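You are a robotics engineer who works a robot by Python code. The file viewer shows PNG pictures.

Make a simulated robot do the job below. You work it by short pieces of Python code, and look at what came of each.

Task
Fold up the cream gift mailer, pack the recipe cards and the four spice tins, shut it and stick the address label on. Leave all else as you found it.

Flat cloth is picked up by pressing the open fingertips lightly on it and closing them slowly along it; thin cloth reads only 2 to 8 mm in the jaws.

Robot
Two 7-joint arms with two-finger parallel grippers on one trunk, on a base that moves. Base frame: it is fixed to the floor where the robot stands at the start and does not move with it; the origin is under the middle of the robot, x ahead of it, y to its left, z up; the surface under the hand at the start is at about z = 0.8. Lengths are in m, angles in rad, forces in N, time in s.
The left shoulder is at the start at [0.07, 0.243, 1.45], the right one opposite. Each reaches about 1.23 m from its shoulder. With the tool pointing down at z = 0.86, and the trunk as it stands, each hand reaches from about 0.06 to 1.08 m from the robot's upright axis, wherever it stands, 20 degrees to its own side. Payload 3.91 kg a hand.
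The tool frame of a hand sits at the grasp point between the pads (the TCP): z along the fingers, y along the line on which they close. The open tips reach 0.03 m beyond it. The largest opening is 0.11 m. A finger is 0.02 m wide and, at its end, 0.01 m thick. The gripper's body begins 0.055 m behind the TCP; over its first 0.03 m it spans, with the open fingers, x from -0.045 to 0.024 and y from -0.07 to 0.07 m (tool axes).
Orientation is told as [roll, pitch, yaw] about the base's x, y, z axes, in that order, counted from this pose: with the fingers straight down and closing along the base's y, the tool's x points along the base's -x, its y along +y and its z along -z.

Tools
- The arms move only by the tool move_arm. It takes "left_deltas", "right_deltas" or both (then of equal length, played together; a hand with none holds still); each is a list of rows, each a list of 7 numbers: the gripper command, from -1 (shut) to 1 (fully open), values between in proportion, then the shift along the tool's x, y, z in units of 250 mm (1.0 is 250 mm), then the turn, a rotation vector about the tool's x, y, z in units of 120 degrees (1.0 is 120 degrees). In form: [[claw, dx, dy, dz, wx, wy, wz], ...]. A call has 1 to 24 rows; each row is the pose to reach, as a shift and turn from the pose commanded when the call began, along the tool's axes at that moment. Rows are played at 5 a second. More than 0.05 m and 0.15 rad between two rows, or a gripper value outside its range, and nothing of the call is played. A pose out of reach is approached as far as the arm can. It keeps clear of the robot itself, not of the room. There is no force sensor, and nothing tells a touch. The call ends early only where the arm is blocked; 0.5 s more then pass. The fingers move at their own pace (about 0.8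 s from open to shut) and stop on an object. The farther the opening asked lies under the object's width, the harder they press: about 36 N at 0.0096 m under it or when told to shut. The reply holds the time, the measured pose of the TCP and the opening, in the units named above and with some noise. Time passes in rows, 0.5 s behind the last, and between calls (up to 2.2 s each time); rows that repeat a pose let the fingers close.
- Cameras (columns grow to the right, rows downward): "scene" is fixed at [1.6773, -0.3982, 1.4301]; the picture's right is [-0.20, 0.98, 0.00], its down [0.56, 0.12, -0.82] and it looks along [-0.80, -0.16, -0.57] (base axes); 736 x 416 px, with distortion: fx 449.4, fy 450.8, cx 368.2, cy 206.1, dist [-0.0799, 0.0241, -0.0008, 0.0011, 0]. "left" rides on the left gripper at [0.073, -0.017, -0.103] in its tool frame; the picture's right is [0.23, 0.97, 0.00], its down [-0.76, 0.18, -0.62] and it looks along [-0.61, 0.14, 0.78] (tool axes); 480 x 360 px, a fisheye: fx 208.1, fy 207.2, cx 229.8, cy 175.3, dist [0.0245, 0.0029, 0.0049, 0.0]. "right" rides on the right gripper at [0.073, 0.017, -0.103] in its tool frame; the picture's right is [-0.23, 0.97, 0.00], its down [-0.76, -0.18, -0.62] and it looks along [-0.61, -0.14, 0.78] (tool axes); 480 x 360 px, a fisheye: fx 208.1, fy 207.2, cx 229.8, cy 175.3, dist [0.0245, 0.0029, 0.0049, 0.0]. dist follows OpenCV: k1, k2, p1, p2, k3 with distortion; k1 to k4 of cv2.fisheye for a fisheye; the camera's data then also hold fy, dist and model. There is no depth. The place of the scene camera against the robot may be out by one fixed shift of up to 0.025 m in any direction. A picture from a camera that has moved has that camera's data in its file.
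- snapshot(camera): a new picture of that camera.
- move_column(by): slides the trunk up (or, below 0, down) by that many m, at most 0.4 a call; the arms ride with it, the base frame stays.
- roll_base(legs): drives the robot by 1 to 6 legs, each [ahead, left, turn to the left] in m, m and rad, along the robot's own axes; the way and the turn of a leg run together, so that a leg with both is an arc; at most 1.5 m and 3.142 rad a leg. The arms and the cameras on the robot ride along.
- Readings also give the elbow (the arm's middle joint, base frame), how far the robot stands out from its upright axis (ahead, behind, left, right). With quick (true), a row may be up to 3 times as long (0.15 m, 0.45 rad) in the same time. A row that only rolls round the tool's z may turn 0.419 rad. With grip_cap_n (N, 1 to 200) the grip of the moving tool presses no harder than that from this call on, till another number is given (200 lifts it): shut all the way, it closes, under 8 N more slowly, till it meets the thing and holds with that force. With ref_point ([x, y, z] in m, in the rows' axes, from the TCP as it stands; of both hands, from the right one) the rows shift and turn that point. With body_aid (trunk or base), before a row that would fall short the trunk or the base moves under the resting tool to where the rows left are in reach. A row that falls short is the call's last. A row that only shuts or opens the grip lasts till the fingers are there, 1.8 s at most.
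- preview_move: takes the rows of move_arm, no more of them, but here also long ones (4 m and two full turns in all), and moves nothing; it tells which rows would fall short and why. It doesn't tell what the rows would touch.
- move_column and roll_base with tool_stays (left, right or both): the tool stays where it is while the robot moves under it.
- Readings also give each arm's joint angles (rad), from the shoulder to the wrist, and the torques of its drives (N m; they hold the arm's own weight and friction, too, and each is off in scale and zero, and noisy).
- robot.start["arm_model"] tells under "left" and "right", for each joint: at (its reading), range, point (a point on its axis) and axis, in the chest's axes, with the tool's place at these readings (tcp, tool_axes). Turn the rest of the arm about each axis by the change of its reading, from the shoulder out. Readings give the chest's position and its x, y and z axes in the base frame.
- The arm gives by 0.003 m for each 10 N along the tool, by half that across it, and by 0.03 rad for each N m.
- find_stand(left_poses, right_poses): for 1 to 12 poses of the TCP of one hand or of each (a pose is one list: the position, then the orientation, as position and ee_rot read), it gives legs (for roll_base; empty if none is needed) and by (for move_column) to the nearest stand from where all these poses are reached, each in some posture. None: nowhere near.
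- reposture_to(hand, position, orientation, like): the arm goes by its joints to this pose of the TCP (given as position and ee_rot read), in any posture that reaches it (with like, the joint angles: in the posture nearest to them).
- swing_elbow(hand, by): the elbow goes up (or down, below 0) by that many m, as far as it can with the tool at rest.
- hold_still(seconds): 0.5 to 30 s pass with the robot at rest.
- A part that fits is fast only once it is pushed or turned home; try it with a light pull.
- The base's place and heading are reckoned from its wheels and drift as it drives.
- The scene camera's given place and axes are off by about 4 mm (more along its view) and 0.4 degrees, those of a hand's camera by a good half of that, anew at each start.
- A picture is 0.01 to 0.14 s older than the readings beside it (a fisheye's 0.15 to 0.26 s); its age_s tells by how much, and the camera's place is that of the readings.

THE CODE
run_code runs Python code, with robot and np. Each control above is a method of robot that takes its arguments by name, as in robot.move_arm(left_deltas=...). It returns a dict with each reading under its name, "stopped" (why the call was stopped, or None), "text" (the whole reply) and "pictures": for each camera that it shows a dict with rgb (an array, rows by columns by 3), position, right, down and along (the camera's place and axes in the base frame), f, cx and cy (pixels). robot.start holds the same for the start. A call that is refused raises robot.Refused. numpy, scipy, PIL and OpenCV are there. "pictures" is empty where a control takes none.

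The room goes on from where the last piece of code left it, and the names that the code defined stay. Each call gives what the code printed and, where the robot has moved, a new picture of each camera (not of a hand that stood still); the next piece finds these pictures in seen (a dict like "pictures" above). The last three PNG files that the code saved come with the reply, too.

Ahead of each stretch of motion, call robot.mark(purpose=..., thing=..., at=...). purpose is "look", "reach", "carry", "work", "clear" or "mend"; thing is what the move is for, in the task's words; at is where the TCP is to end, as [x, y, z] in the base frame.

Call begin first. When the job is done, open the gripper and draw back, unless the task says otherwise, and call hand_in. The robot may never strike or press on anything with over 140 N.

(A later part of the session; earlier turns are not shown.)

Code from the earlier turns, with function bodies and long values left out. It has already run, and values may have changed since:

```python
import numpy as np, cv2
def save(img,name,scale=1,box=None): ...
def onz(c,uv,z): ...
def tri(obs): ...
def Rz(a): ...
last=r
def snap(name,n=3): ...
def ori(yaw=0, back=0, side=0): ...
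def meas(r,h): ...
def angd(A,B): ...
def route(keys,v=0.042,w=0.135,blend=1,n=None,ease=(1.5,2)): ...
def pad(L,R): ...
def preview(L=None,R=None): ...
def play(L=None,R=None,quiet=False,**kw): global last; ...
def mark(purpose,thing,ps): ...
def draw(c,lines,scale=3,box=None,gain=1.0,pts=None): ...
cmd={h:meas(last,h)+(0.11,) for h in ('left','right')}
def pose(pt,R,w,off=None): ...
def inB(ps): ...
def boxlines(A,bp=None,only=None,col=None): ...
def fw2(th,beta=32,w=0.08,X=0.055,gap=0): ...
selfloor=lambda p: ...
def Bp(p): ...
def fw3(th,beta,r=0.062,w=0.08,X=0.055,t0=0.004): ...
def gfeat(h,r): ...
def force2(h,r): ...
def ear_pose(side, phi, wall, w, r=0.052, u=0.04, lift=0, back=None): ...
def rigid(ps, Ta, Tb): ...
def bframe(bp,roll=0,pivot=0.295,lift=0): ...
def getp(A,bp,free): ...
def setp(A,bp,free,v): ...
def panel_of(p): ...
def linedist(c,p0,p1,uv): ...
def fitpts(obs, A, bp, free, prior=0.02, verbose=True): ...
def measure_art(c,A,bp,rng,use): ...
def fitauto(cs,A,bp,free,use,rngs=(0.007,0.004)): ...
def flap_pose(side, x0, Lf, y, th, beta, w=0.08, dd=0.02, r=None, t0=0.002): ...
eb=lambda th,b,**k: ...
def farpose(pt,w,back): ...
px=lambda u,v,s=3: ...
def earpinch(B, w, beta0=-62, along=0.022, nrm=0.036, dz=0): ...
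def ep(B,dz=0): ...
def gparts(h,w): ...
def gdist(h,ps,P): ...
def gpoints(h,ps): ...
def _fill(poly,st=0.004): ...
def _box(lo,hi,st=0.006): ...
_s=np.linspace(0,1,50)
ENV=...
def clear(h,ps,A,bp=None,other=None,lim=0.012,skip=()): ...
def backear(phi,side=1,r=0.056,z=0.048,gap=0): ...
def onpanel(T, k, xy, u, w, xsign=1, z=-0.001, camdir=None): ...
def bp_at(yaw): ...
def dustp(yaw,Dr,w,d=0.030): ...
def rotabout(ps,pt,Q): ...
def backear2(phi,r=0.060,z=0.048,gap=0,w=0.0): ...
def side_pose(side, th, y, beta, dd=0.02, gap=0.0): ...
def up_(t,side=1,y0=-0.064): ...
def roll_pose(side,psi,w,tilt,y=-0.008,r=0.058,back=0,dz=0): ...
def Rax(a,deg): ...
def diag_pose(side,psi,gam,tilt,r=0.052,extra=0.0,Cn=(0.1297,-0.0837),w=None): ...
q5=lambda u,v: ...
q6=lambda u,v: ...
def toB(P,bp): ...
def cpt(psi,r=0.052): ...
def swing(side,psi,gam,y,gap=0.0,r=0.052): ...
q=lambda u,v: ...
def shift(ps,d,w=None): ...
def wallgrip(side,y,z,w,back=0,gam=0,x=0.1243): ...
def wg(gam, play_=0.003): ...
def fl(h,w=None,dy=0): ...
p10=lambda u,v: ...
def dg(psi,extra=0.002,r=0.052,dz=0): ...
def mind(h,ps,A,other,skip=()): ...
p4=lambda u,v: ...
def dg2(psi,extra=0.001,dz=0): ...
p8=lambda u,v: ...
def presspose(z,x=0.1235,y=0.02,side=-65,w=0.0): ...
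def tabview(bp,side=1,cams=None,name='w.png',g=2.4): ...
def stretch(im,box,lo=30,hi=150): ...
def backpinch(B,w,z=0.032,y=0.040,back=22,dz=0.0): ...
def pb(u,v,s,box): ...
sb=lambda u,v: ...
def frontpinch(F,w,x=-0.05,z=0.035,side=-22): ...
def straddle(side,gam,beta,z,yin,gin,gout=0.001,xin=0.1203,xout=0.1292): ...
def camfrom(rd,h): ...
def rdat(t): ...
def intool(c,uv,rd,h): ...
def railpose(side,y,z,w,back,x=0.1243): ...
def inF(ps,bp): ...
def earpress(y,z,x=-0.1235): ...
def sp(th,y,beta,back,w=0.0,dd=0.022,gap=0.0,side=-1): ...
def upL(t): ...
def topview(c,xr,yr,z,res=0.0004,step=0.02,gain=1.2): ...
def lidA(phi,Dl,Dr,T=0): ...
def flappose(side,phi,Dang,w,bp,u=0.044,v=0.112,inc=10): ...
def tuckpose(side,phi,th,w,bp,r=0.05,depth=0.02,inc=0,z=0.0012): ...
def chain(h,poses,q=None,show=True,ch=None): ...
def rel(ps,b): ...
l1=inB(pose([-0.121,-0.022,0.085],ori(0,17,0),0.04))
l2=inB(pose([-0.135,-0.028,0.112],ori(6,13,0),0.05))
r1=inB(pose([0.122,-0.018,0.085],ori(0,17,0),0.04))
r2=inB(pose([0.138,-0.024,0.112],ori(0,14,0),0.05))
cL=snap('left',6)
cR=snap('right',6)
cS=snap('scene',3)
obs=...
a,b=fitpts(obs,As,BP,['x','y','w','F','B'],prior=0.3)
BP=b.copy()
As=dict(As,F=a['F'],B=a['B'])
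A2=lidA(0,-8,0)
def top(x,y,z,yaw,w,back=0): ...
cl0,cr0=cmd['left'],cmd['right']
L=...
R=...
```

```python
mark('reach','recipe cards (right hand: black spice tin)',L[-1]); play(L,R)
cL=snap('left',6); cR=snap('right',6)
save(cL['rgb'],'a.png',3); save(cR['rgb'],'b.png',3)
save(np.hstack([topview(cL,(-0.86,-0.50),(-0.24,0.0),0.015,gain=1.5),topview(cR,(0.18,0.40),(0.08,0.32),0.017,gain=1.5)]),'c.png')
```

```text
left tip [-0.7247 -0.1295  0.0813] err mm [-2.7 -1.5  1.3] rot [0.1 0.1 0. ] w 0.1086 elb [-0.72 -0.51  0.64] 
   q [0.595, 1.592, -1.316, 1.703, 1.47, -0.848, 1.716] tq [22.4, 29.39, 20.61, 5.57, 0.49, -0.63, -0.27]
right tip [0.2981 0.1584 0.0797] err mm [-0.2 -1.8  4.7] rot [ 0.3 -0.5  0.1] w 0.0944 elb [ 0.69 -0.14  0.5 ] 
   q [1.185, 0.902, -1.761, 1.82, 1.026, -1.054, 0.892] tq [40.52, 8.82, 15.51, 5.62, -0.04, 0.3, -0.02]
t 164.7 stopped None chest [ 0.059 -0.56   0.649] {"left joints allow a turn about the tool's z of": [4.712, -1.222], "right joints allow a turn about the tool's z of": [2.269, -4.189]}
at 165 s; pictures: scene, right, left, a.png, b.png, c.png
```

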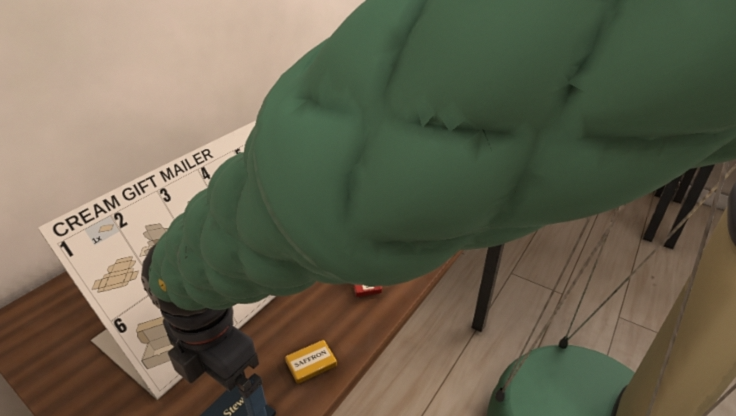

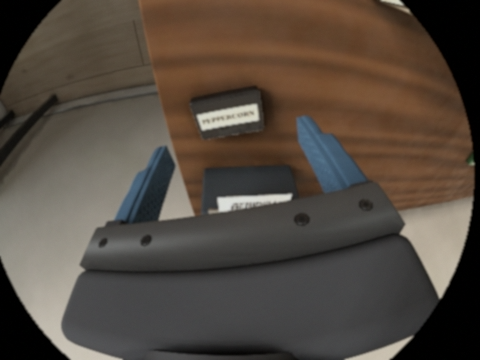

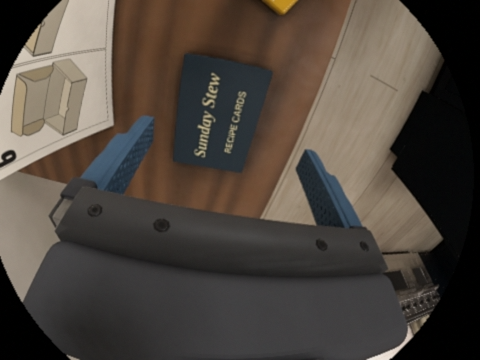

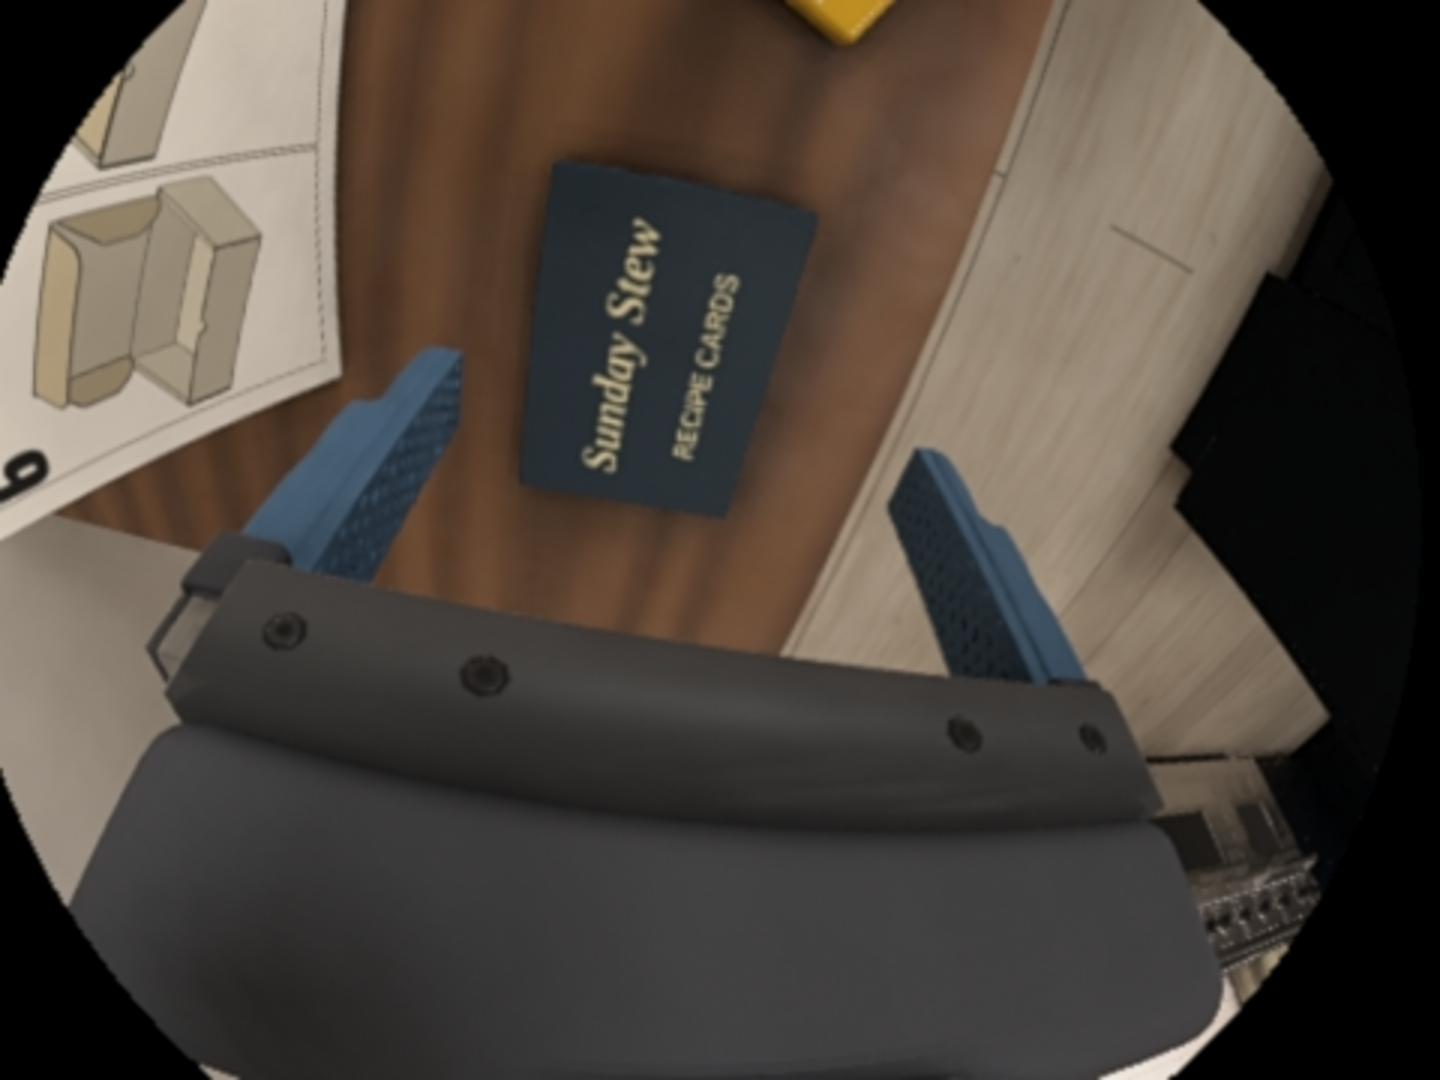

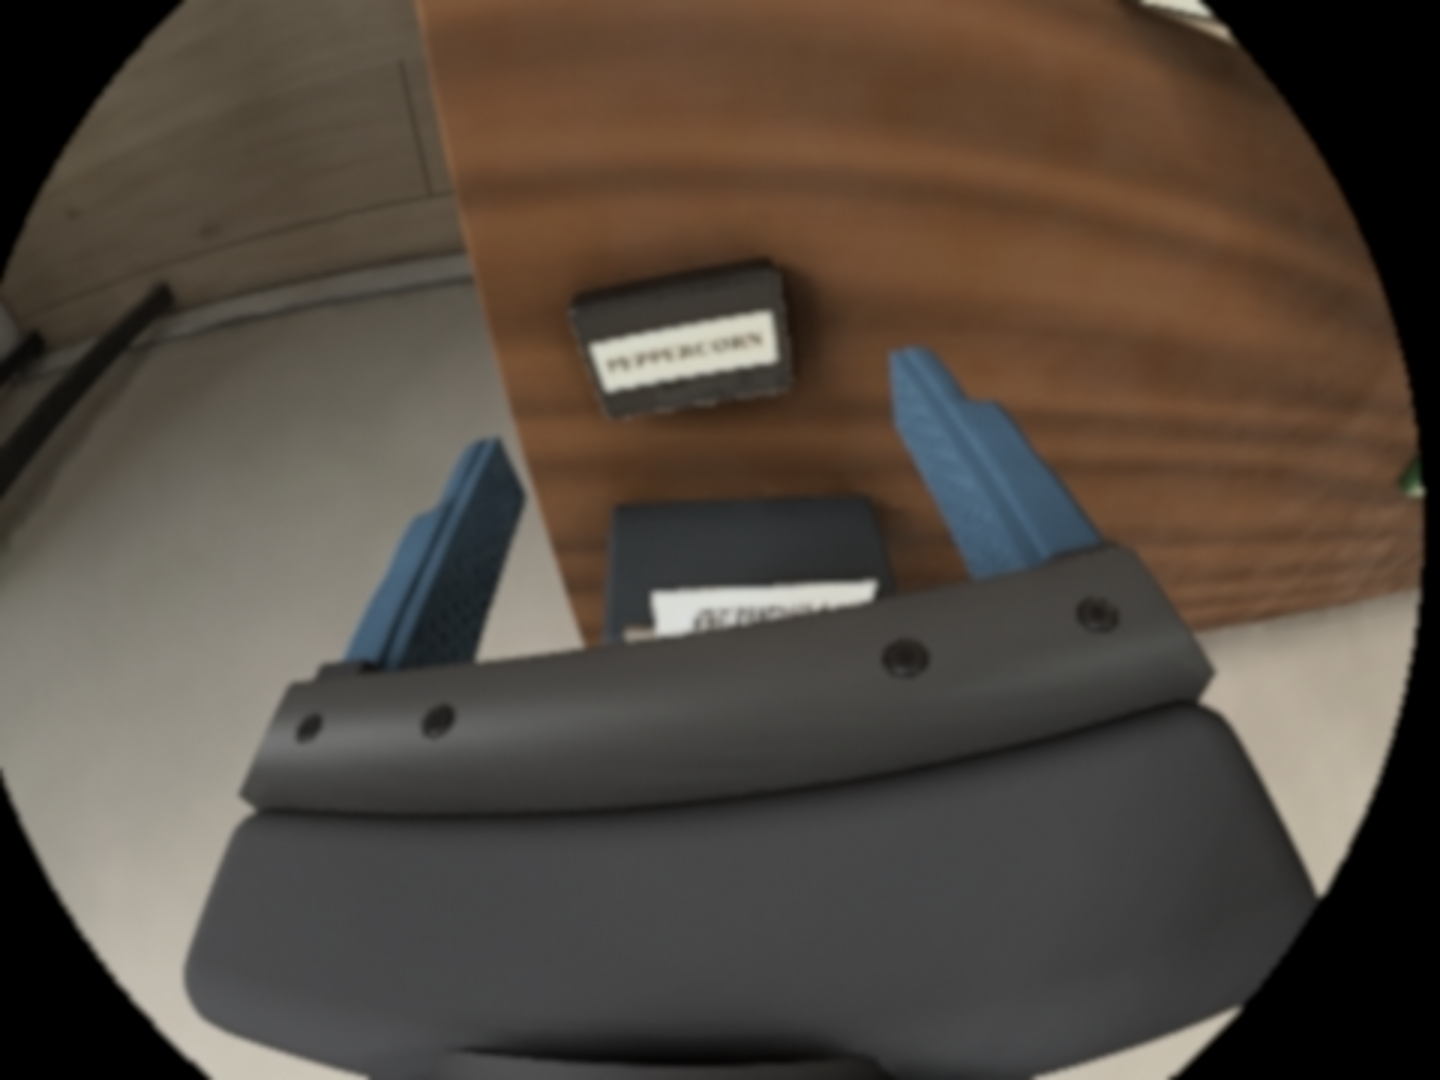

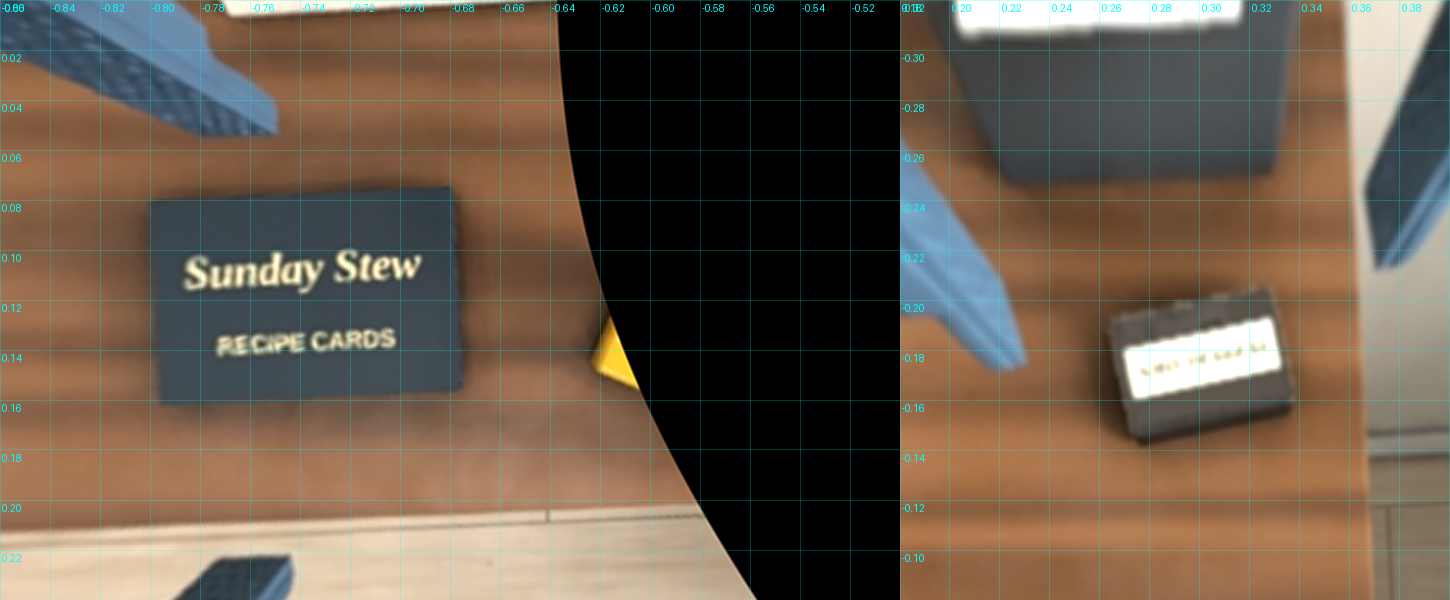

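```python
for uv,us in (((556,160),(335,493)),((817,213),(573,668))): print(tri([(cL,px(*uv)),(cS,pb(*us,6,(180,300)))]))
print(tri([(cL,px(846,40)),(cS,pb(706,478,6,(180,300)))]))
for z in (0.008,0.012,0.016):
    P=onz(cL,[px(556,160),px(817,213),px(725,518),px(521,483)],z); print(z,P.mean(0).round(4),np.linalg.norm(P-np.roll(P,1,0),axis=1).round(4),np.degrees(np.arctan2(*((P[0]+P[1]-P[2]-P[3])[1::-1]))))
P=onz(cR,[px(589,346),px(772,309),px(779,363),px(606,393)],0.017); print(P.mean(0),np.linalg.norm(P-np.roll(P,1,0),axis=1).round(4),np.degrees(np.arctan2(*((P[0]+P[3]-P[2]-P[1])[1::-1]))))
print(tri([(cR,px(690,353)),(cS,pb(1165,422,8,(280,70)))]))
print('label near corners',onz(cR,[px(651,592),px(878,580)],0.08), 'disp foot',onz(cR,[px(616,506),px(866,494)],0.0))
save(cR['rgb'],'a.png',8,(190,150,320,225))
cR_lab=cR; cL_cards=cL
```

```text
(array([-0.6793, -0.0741,  0.0025]), [array([ 1.8, -1.2]), array([-1.4,  0. ])])
(array([-0.6749, -0.1589,  0.0018]), [array([ 1.3, -1. ]), array([-1.1,  0.4])])
(array([-0.6177, -0.1488,  0.0039]), [array([ 1.3, -1.5]), array([-1. ,  0.7])])
0.008 [-0.7404 -0.1185  0.008 ] [0.1251 0.0831 0.1254 0.0841] 3.085886915727733
0.012 [-0.7387 -0.1183  0.012 ] [0.1226 0.0815 0.1229 0.0824] 3.0858869157277264
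0.016 [-0.7369 -0.1182  0.016 ] [0.1202 0.0798 0.1204 0.0807] 3.085886915727725
[0.3006 0.1769 0.017 ] [0.0201 0.0606 0.0214 0.0605] 12.512230578792856
(array([0.2992, 0.1778, 0.0135]), [array([-0.2, -1.2]), array([-0.3, -0.3])])
label near corners [[0.3124 0.2238 0.08  ]
 [0.2399 0.2199 0.08  ]] disp foot [[0.3308 0.2692 0.    ]
 [0.2164 0.2625 0.    ]]
at 165 s; pictures: a.png
```

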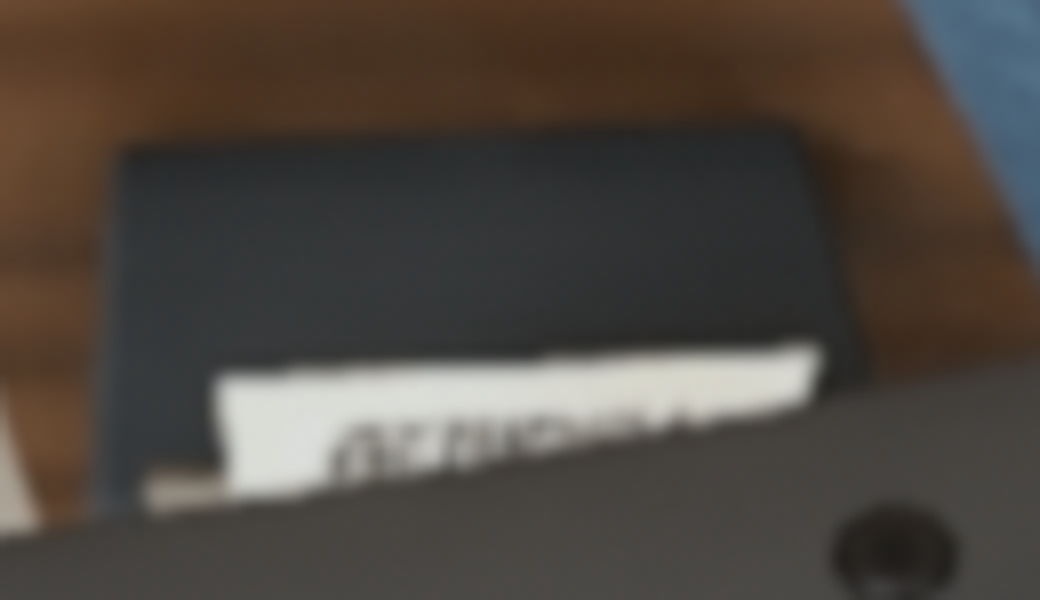

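```python
def corr(ps,h,k=1.0):
    p,R=meas(last,h); return shift(ps,-(p-cmd[h][0])*k)
gL=shift(top(-0.739,-0.118,0.001,93.1,0.104),[0.002,0.0012,-0.001]); gR=shift(top(0.3004,0.1785,0.003,12.3,0.086,15),[0,0.0015,-0.004])
L=route([cmd['left'],shift(gL,[0,0,0.03],0.107),gL],n=4,blend=0.5)+[shift(gL,[0,0,0],0.086),shift(gL,[0,0,0],0.073)]
R=route([cmd['right'],shift(gR,[0,-0.004,0.03],0.09),gR],n=4,blend=0.5)+[shift(gR,[0,0,0],0.070),shift(gR,[0,0,0],0.059)]
mark('reach','recipe cards (right hand: black spice tin)',L[-1]); play(L,R)
print(force2('left',last),force2('right',last))
cL=snap('left',2); cR=snap('right',2)
save(np.hstack([cL['rgb'],cR['rgb']]),'a.png',1.6)
```

```text
left tip [-0.7352 -0.1218  0.002 ] err mm [ 1.9 -5.   2. ] rot [-0.1  0.2  0.1] w 0.0839 elb [-0.72 -0.48  0.58] 
   q [0.613, 1.475, -1.403, 1.555, 1.466, -0.778, 1.7] tq [23.72, 29.56, 19.25, 5.88, 0.33, -0.55, -0.23]
right tip [0.3024 0.1802 0.0032] err mm [1.7 0.2 4.3] rot [-0.1 -0.7  0.2] w 0.0688 elb [ 0.67 -0.13  0.47] 
   q [1.103, 0.848, -1.78, 1.691, 0.899, -0.913, 0.949] tq [40.81, 10.56, 14.95, 5.64, -0.12, 0.42, -0.02]
t 166.9 stopped None chest [ 0.059 -0.56   0.649] {"left joints allow a turn about the tool's z of": [4.712, -1.222], "right joints allow a turn about the tool's z of": [3.316, -4.363]}
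[-2.3 -3.3 11.8] [ 0.5 -0.6  1.1]
at 167 s; pictures: scene, right, left, a.png
```

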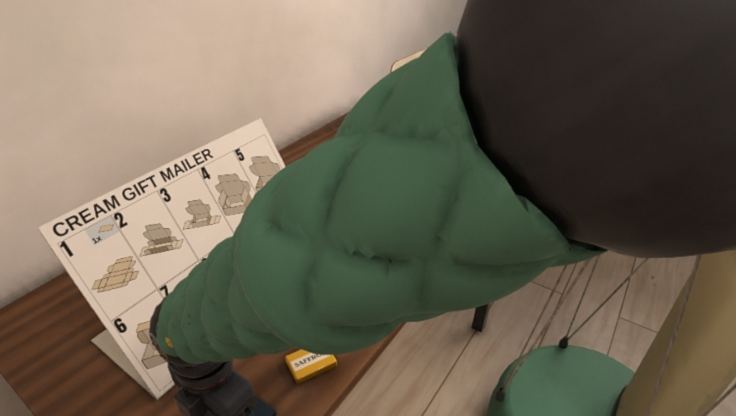

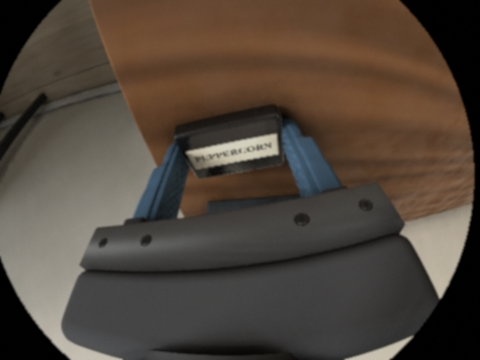

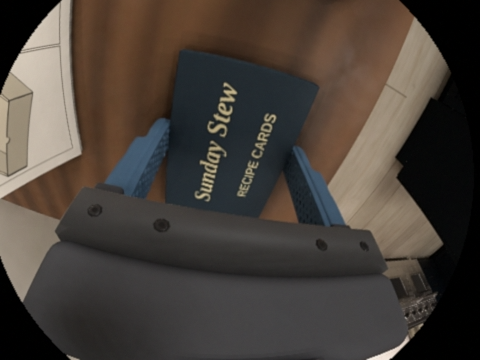

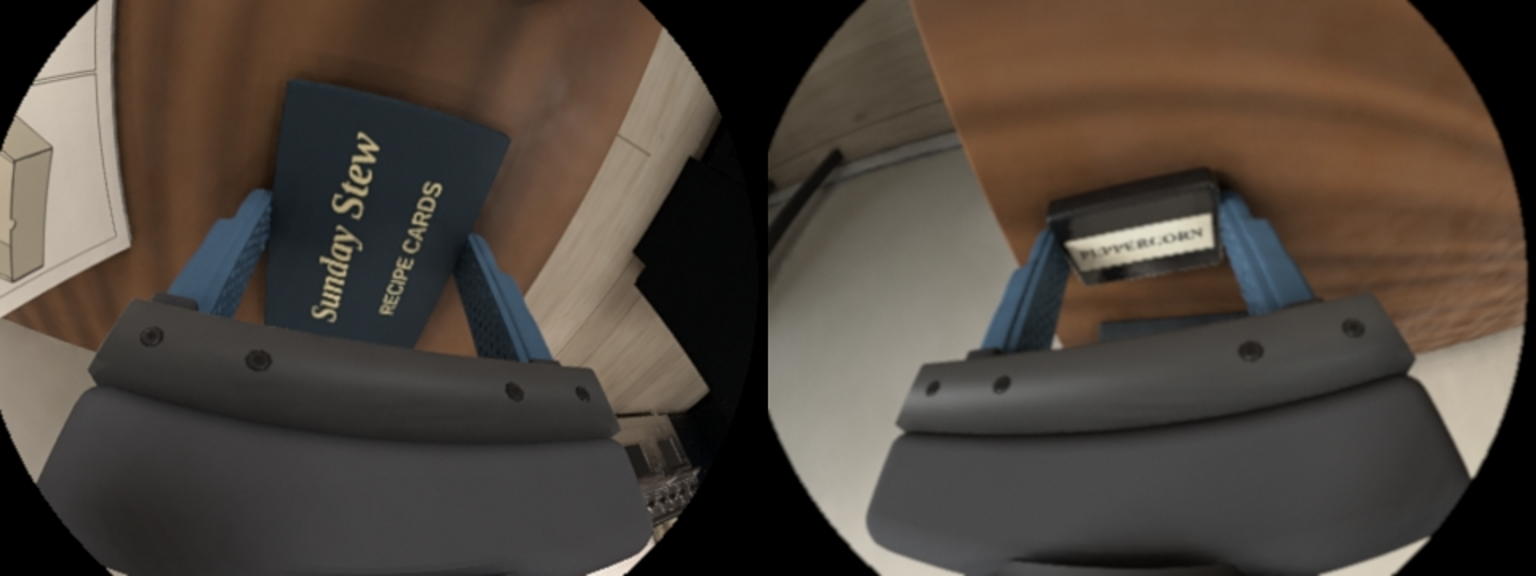

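```python
p,Rm=meas(last,'left')
E=onz(cL,[px(290,80,1.6),px(508,137,1.6)],0.008); print('front edge in tool',((E-p)@Rm).round(4))
yawB=np.degrees(BP[3])
def topB(x,y,z,w,back=0,yaw=0): 
    q=Bp([x,y,0]); return top(q[0],q[1],z,yawB+yaw,w,back)
wl=cmd['left'][2]; wr=cmd['right'][2]
hov=topB(-0.048,-0.004,0.100,wl)
L=route([cmd['left'],shift(cmd['left'],[0.004,0,0.045]),top(-0.62,-0.12,0.10,72,wl),top(-0.20,-0.075,0.118,8,wl),topB(-0.075,-0.012,0.116,wl),hov],v=0.046,w=0.145)
R=route([cmd['right'],shift(cmd['right'],[0.004,-0.02,0.04]),top(0.326,0.08,0.09,9,wr,15),top(0.322,-0.005,0.115,4,wr,15),top(0.27,-0.04,0.12,yawB,wr,15)],n=len(L)-2)
print(len(L)); preview(L,R)
print([clear('left',p,A2,BP) for p in L]); print([clear('right',p,A2,BP,L[-1]) for p in R])
mark('carry','recipe cards (right hand: black spice tin)',L[-1]); play(L,R)
cL=snap('left',4); cR=snap('right',3); cS=snap('scene',6)
save(draw(cL,boxlines(A2,BP,only=['floor','F','B','tl','tr']),3),'a.png'); save(cR['rgb'],'b.png',2)
```

```text
front edge in tool [[ 0.0568 -0.043   0.0217]
 [ 0.0567  0.0395  0.0219]]
19
every row is in reach
[[], [], [], [], [], [], [], [], [], [], [], [], [], [], [], [], [], [], []]
[['table 2'], [], [], [], [], [], [], [], [], [], [], [], [], [], [], [], []]
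left tip [-0.0024 -0.0464  0.0984] err mm [-0.7  1.3 -1.6] rot [-0.1  0.1  0.4] w 0.0839 elb [-0.49 -0.18  0.35] 
   q [0.843, 0.632, -1.466, 2.084, 0.895, -1.56, 1.4] tq [45.62, 0.86, 20.47, 19.14, 0.41, -0.65, -0.19]
right tip [ 0.2713 -0.0383  0.1234] err mm [1.  1.7 3.5] rot [-0.1 -0.6  0.1] w 0.0688 elb [ 0.74 -0.21  0.49] 
   q [1.056, 1.033, -1.756, 2.297, 0.66, -1.283, 1.48] tq [30.44, 12.23, 11.88, 9.99, -0.09, 0.16, 0.06]
t 171.9 stopped None chest [ 0.064 -0.558  0.649] {"left joints allow a turn about the tool's z of": [4.887, -2.094], "right joints allow a turn about the tool's z of": [2.967, -4.887]}
at 172 s; pictures: scene, right, left, a.png, b.png
```

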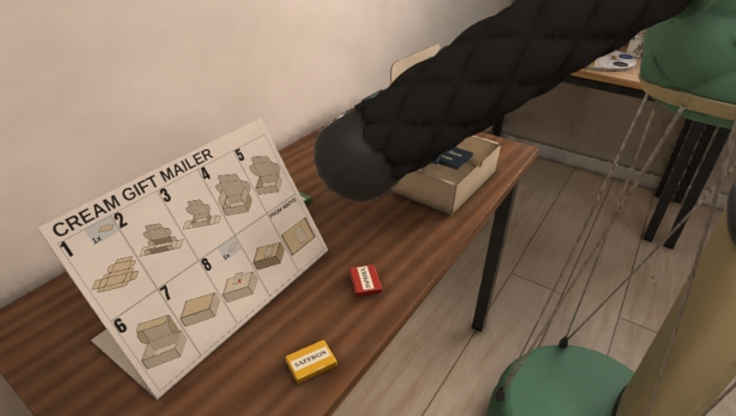

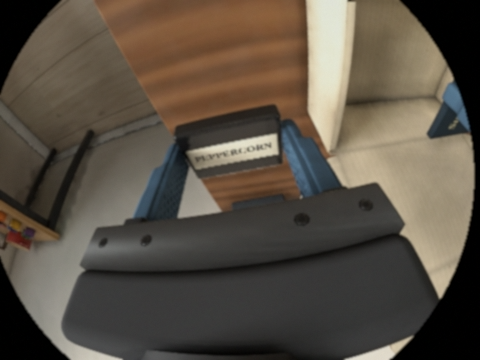

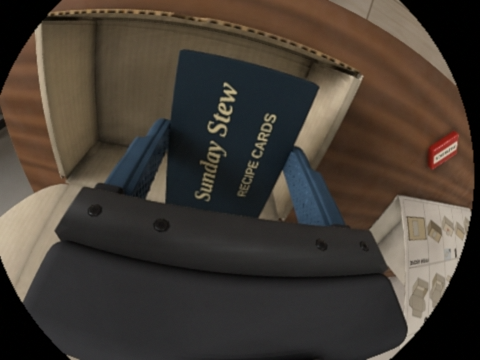

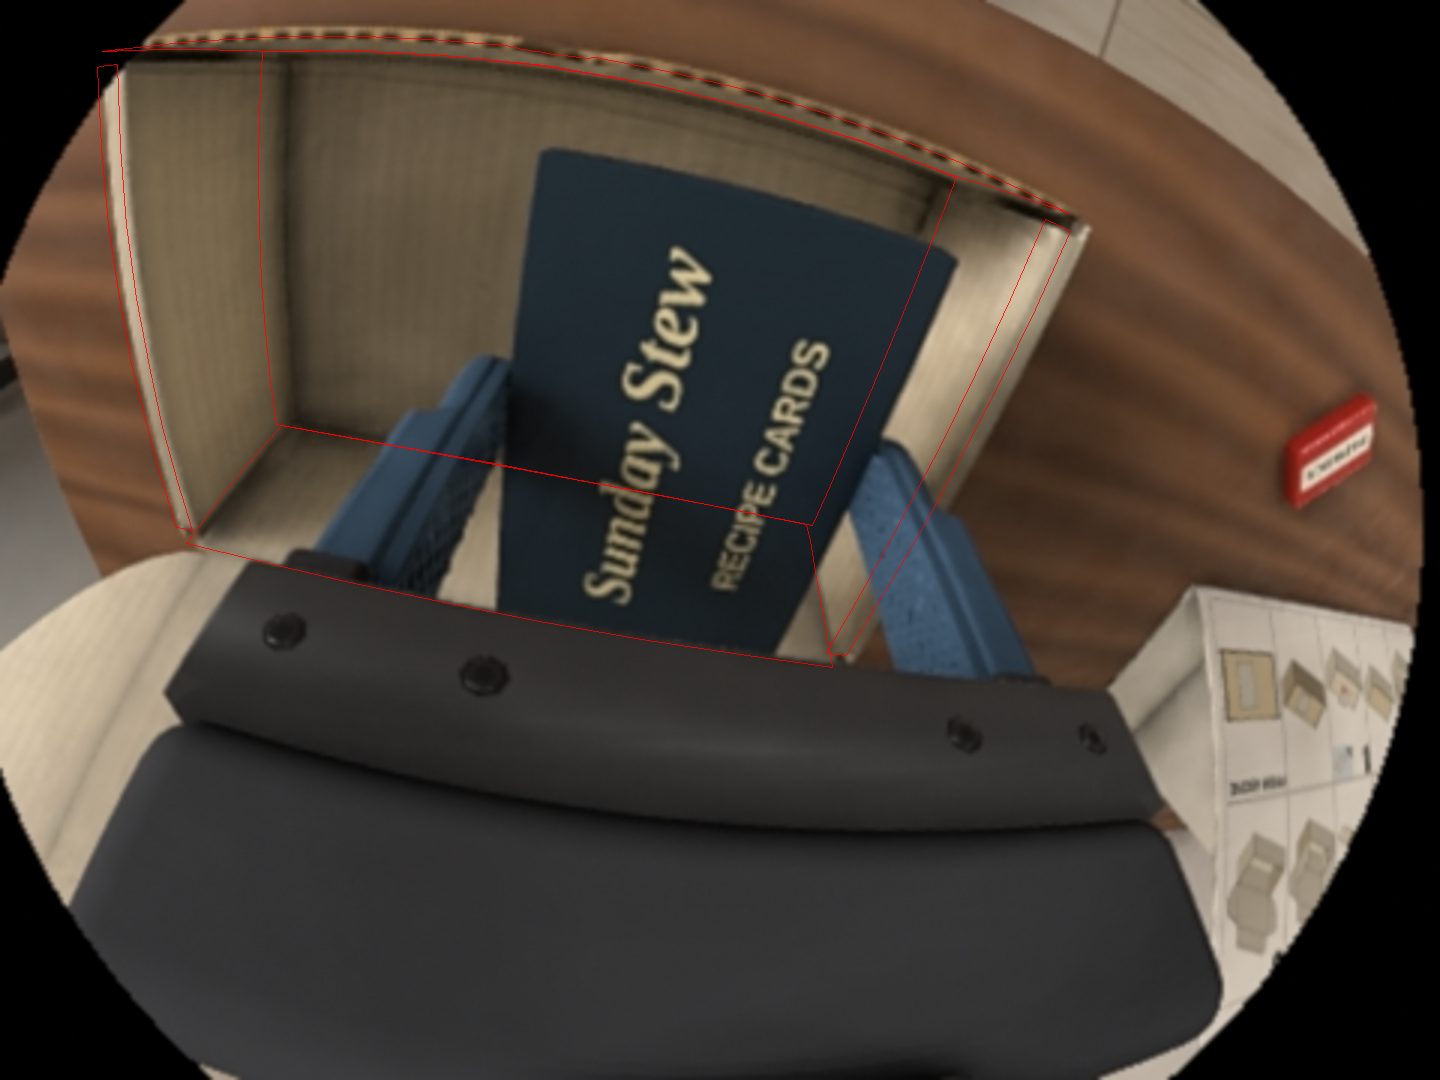

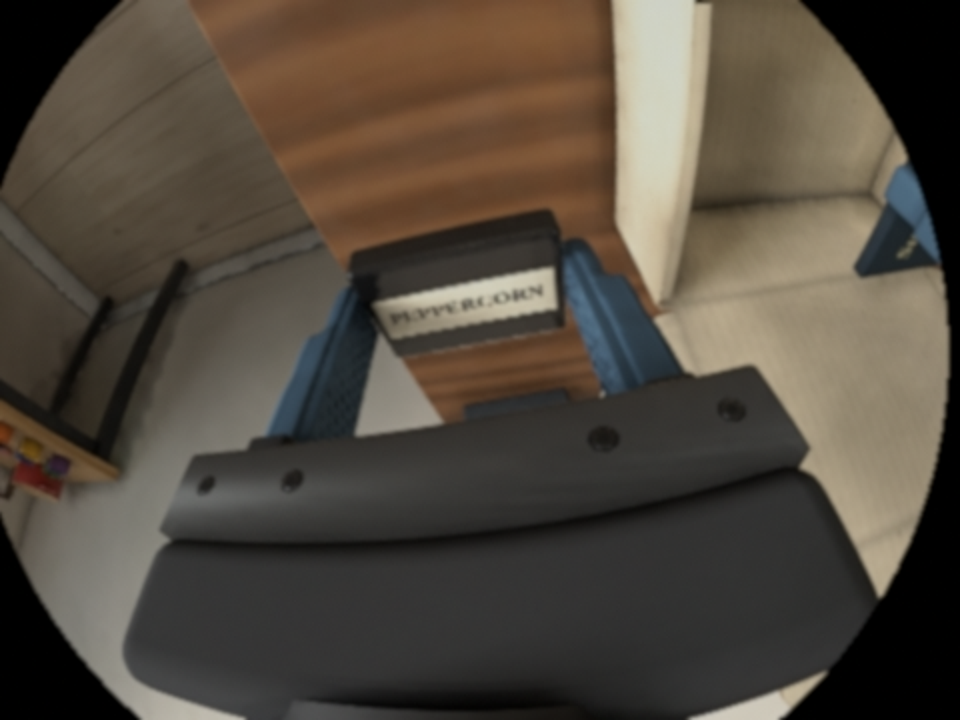

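```python
dn=topB(-0.049,-0.003,0.0035,wl)
L=route([cmd['left'],dn],n=4,ease=(1,2.5))+[shift(dn,[0,0,0],0.092)]
mark('carry','recipe cards',dn); play(L)
print(force2('left',last))
cL=snap('left',2); save(cL['rgb'],'a.png',2)
gS=shift(top(-0.581,-0.139,0.006,-24,0.094),[0.001,0.002,-0.0005])
L=route([cmd['left'],topB(-0.049,-0.004,0.098,0.092),top(-0.11,-0.075,0.122,-3,0.094),top(-0.47,-0.125,0.095,-20,0.097),shift(gS,[0.008,0,0.045],0.097),gS],v=0.046,blend=0.7)
print(len(L)); print([clear('left',p,A2,BP) for p in L])
hovR=topB(0.058,0.024,0.105,wr,15); dnR=topB(0.056,0.030,0.0045,wr,15)
R=[cmd['right']]*2+route([cmd['right'],shift(hovR,[0.03,-0.008,0.012]),hovR,shift(dnR,[0,-0.002,0.04]),dnR],n=len(L)-2,blend=0.7,ease=(3,3))
print([clear('right',p,A2,BP,l) for p,l in zip(R,L)])
preview(L,R)
```

```text
left tip [-0.0019 -0.0473  0.0033] err mm [ 0.9 -0.6 -0.2] rot [-0.   0.1  0.2] w 0.0917 elb [-0.47 -0.2   0.32] 
   q [0.768, 0.604, -1.52, 1.944, 0.798, -1.438, 1.351] tq [40.33, 1.02, 16.76, 17.77, 0.43, -0.32, -0.23]
right tip [ 0.2709 -0.0382  0.1234] err mm [0.6 1.9 3.5] rot [-0.1 -0.6  0.2] w 0.0688 elb [ 0.74 -0.2   0.49] 
   q [1.058, 1.031, -1.756, 2.295, 0.661, -1.283, 1.478] tq [29.96, 13.19, 11.74, 9.31, -0.11, 0.34, 0.0]
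t 173.3 stopped None chest [ 0.064 -0.559  0.649] {"left joints allow a turn about the tool's z of": [4.887, -2.793]}
[-1.  -0.7  6. ]
18
[['tl/fin+ 8', 'Il/fin+ 8'], ['tl/fin+ 9', 'Il/fin+ 9'], [], [], [], [], [], [], [], [], [], [], [], [], [], [], [], ['table 6']]
[[], [], [], [], [], [], [], [], [], [], [], [], [], [], [], ['tr/rail 11', 'Ir/rail 11'], ['floor/tip+ 4', 'Sr/rail 12', 'tr/rail 4', 'Ir/rail 4', 'table 5'], ['floor/tip+ 1', 'eFr/rail 11', 'Sr/rail 12', 'tr/rail 4', 'Ir/rail 4', 'table 2']]
every row is in reach
at 173 s; pictures: scene, left, a.png
```

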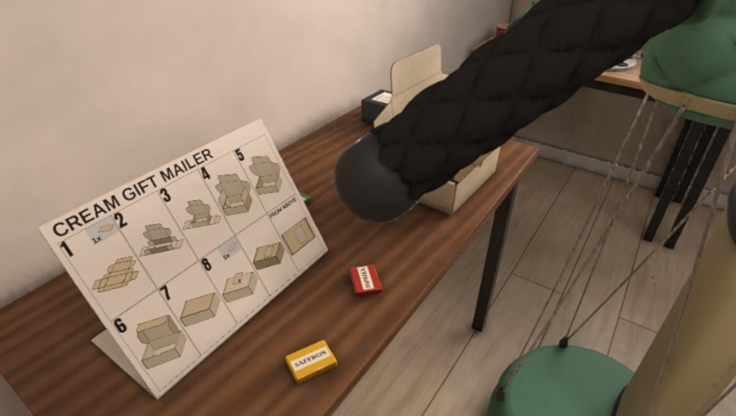

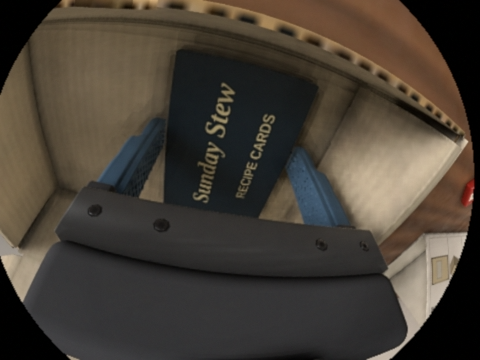

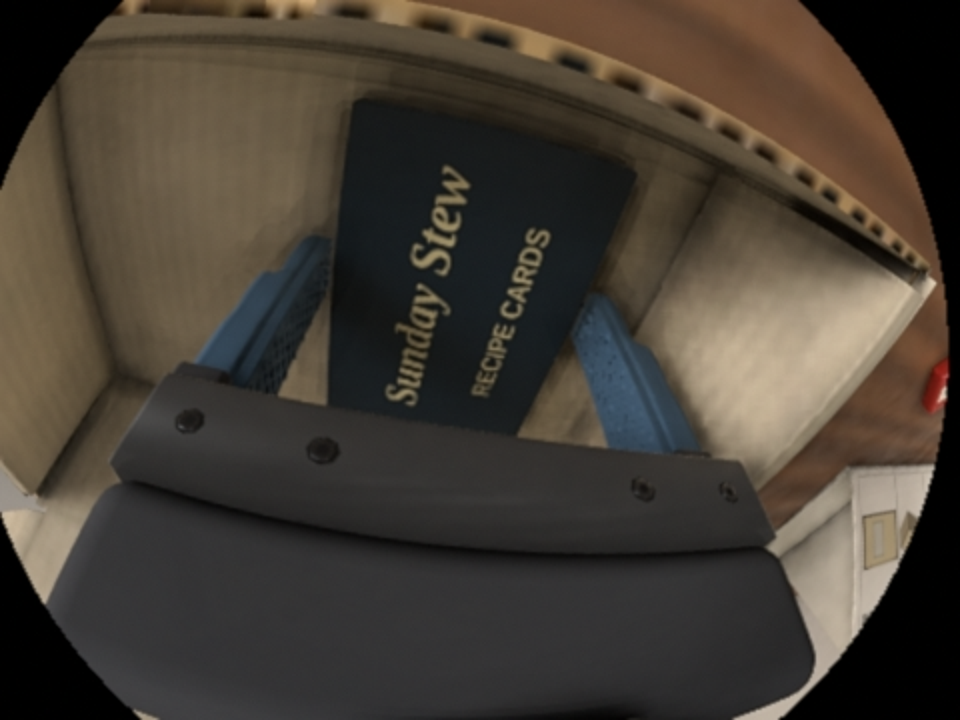

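```python
gS=shift(gS,[0,0,-0.001])
L=route([cmd['left'],topB(-0.048,-0.004,0.098,0.092),top(-0.11,-0.075,0.122,-3,0.094),top(-0.47,-0.125,0.095,-20,0.097),shift(gS,[0.008,0,0.045],0.097),gS],v=0.046,blend=0.7)
dnR=topB(0.054,0.030,0.0045,wr,15)
R=[cmd['right']]*2+route([cmd['right'],shift(hovR,[0.03,-0.008,0.012]),hovR,shift(dnR,[0,-0.002,0.04]),dnR],n=len(L)-2,blend=0.7,ease=(3,3))
L+=[shift(gS,[0,0,0],0.075),shift(gS,[0,0,0],0.060)]; R+=[shift(dnR,[0,0,0],0.072),shift(dnR,[0,0,0],0.078)]
mark('reach','saffron spice tin (right hand: packs the black tin)',L[-1]); play(L,R)
print(force2('left',last),force2('right',last))
cL=snap('left',3); cR=snap('right',3)
save(cL['rgb'],'a.png',2); save(cR['rgb'],'b.png',2)
```

```text
left tip [-0.5813 -0.1394  0.0072] err mm [-1.2 -2.4  2.7] rot [0.  0.1 0.2] w 0.069 elb [-0.72 -0.47  0.58] 
   q [0.684, 1.47, -1.513, 1.864, 1.154, -0.819, 0.099] tq [23.95, 24.1, 18.65, 10.49, 0.3, -0.68, -0.21]
right tip [ 0.1003 -0.011   0.0075] err mm [0.2 1.1 3. ] rot [ 0.1 -0.7  0. ] w 0.0775 elb [ 0.58 -0.11  0.38] 
   q [0.949, 0.635, -1.773, 1.991, 0.574, -1.311, 1.613] tq [36.67, 6.47, 12.46, 10.22, -0.12, 0.22, -0.02]
t 179.0 stopped None chest [ 0.057 -0.561  0.651] {"left joints allow a turn about the tool's z of": [2.967, -2.793], "right joints allow a turn about the tool's z of": [2.793, -5.236]}
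[-3.  -2.4  8.6] [ 0.4 -0.4  0.9]
at 179 s; pictures: scene, right, left, a.png, b.png
```

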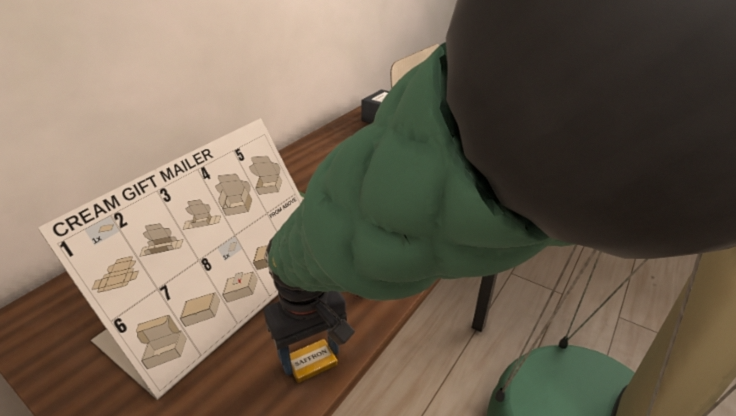

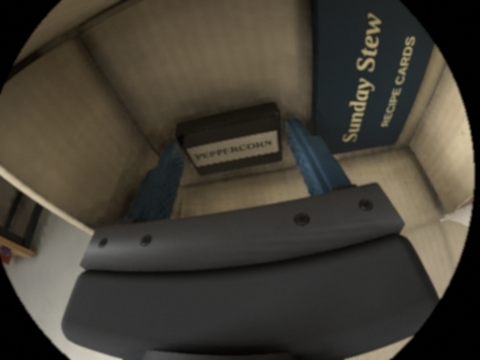

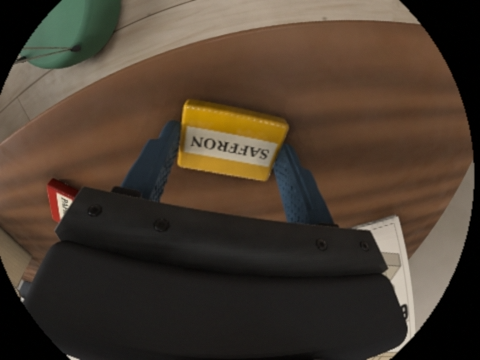

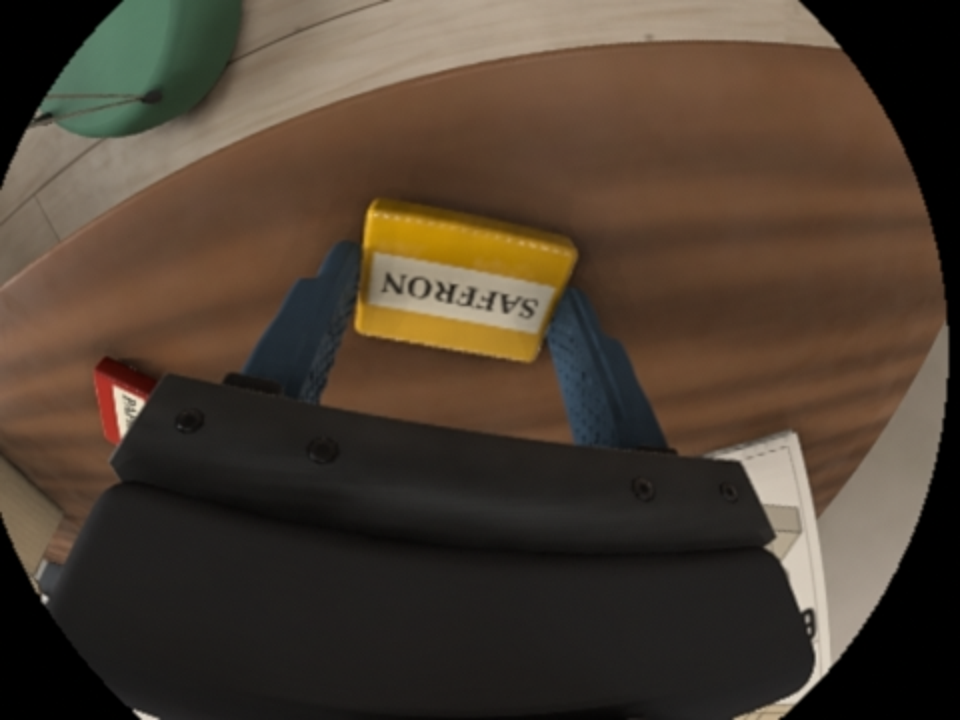

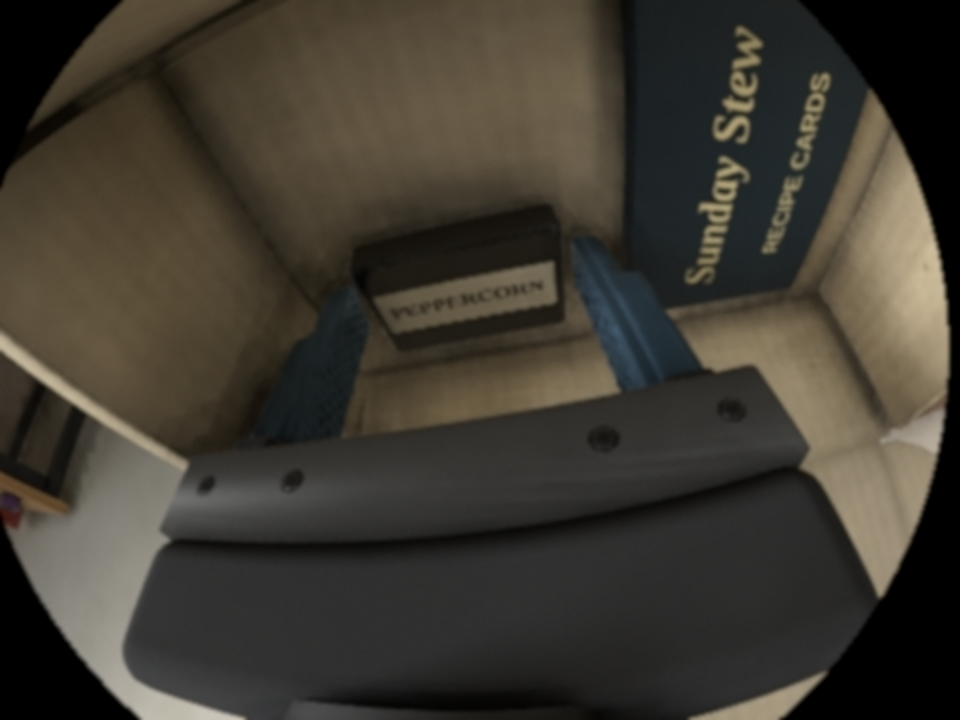

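```python
def tincentre(c,h,uvs,s,z=0.018):
    p,Rm=meas(last,h); P=onz(c,[px(u,v,s) for u,v in uvs],z); return ((P.mean(0)-p)@Rm).round(4)
print(tincentre(cL,'left',[(371,252),(557,287),(541,334),(366,303)],2))
print('paprika',onz(cL,[px(95,370,2),px(107,440,2)],0.018))
print('black',toB(onz(cR,[px(372,294,2),px(555,263,2),px(556,303,2),px(391,335,2)],0.019),BP).round(3))
wl=cmd['left'][2]
dn=topB(0.056,-0.028,0.008,wl)
L=route([cmd['left'],shift(cmd['left'],[0.01,0.003,0.045]),top(-0.45,-0.125,0.095,-17,wl),top(-0.12,-0.085,0.122,0,wl),topB(0.045,-0.028,0.116,wl),shift(dn,[0,0,0.06]),dn],v=0.046,blend=0.7,ease=(1.5,3))+[shift(dn,[0,0,0],0.078)]
wR=pose([0.258,0.040,0.245],Rz(BP[3])@ori(90,0,10),0.03)
R=route([cmd['right'],topB(0.056,0.012,0.10,0.078,14),top(0.21,-0.055,0.17,35,0.06,8),top(0.262,0.0,0.228,72,0.04,8),wR],n=14,blend=0.7)
L_,R_,n=pad(L,R); print(n)
print([clear('left',p,A2,BP,r) for p,r in zip(L_,R_)]); print([clear('right',p,A2,BP) for p in R]); preview(L,R)
print(max(np.linalg.norm(a[0]-b[0]) for a,b in zip(R[:-1],R[1:])),max(angd(a[1],b[1]) for a,b in zip(R[:-1],R[1:])))
```

```text
[ 0.0054 -0.0027  0.0172]
paprika [[-0.3947 -0.144   0.018 ]
 [-0.3507 -0.0934  0.018 ]]
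black [[0.084 0.015 0.017]
 [0.025 0.018 0.017]
 [0.026 0.036 0.017]
 [0.085 0.037 0.017]]
22
[[], [], [], [], [], [], [], [], [], [], [], [], [], [], [], [], [], [], [], [], ['floor/tip+ 6', 'tr/rail 10', 'Ir/rail 10', 'table 8'], ['floor/tip+ 6', 'tr/fin- 8', 'Ir/fin- 8', 'table 8']]
[['tr/fin- 10', 'Ir/fin- 10'], ['tr/fin- 11', 'Ir/fin- 11'], [], [], [], [], [], [], [], [], [], [], [], []]
every row is in reach
0.04390913266728703 0.15396703538499207
at 179 s; pictures: scene
```

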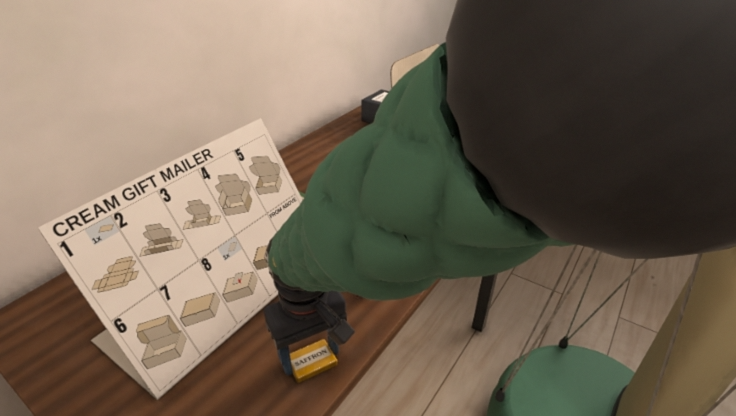

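```python
dn=topB(0.055,-0.025,0.008,wl)
L=route([cmd['left'],shift(cmd['left'],[0.01,0.003,0.045]),top(-0.45,-0.125,0.095,-17,wl),top(-0.12,-0.085,0.122,0,wl),topB(0.045,-0.026,0.116,wl),shift(dn,[0,0,0.06]),dn],v=0.046,blend=0.7,ease=(1.5,3))+[shift(dn,[0,0,0],0.078)]
R=route([cmd['right'],topB(0.056,0.012,0.10,0.078,14),top(0.21,-0.055,0.17,35,0.06,8),top(0.262,0.0,0.228,72,0.04,8),wR],n=16,blend=0.7)
L_,R_,n=pad(L,R); print([clear('left',p,A2,BP,r) for p,r in zip(L_,R_)][8:18])
mark('carry','saffron spice tin',dn); play(L,R)
print(force2('left',last))
cL=snap('left',3); cR=snap('right',5); cS=snap('scene',5)
save(cL['rgb'],'a.png',2); save(draw(cR,boxlines(A2,BP),3),'b.png'); save(topview(cS,(-0.46,-0.30),(-0.18,-0.02),0.018,res=0.0002),'c.png')
```

```text
[[], [], [], [], [], [], [], [], [], []]
left tip [ 0.1015 -0.0654  0.0041] err mm [ 0.1  1.7 -3.9] rot [-0.   0.4 -0. ] w 0.0781 elb [-0.39 -0.16  0.29] 
   q [0.778, 0.426, -1.56, 1.892, 0.777, -1.506, 1.463] tq [44.94, -3.98, 19.39, 20.92, 0.33, -0.61, -0.22]
right tip [0.2564 0.0392 0.2494] err mm [-1.9 -0.9  4.4] rot [ 0.1 -0.7  0.1] w 0.0304 elb [ 0.73 -0.16  0.6 ] 
   q [1.459, 1.028, -1.833, 2.18, 1.363, -1.161, -0.367] tq [36.8, 3.41, 14.91, 4.43, 0.05, 0.29, 0.01]
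t 184.6 stopped None chest [ 0.066 -0.558  0.648] {"left joints allow a turn about the tool's z of": [5.061, -2.443], "right joints allow a turn about the tool's z of": [3.316, -2.618]}
[ 1.5 -0.8 -2.8]
at 185 s; pictures: scene, right, left, a.png, b.png, c.png
```

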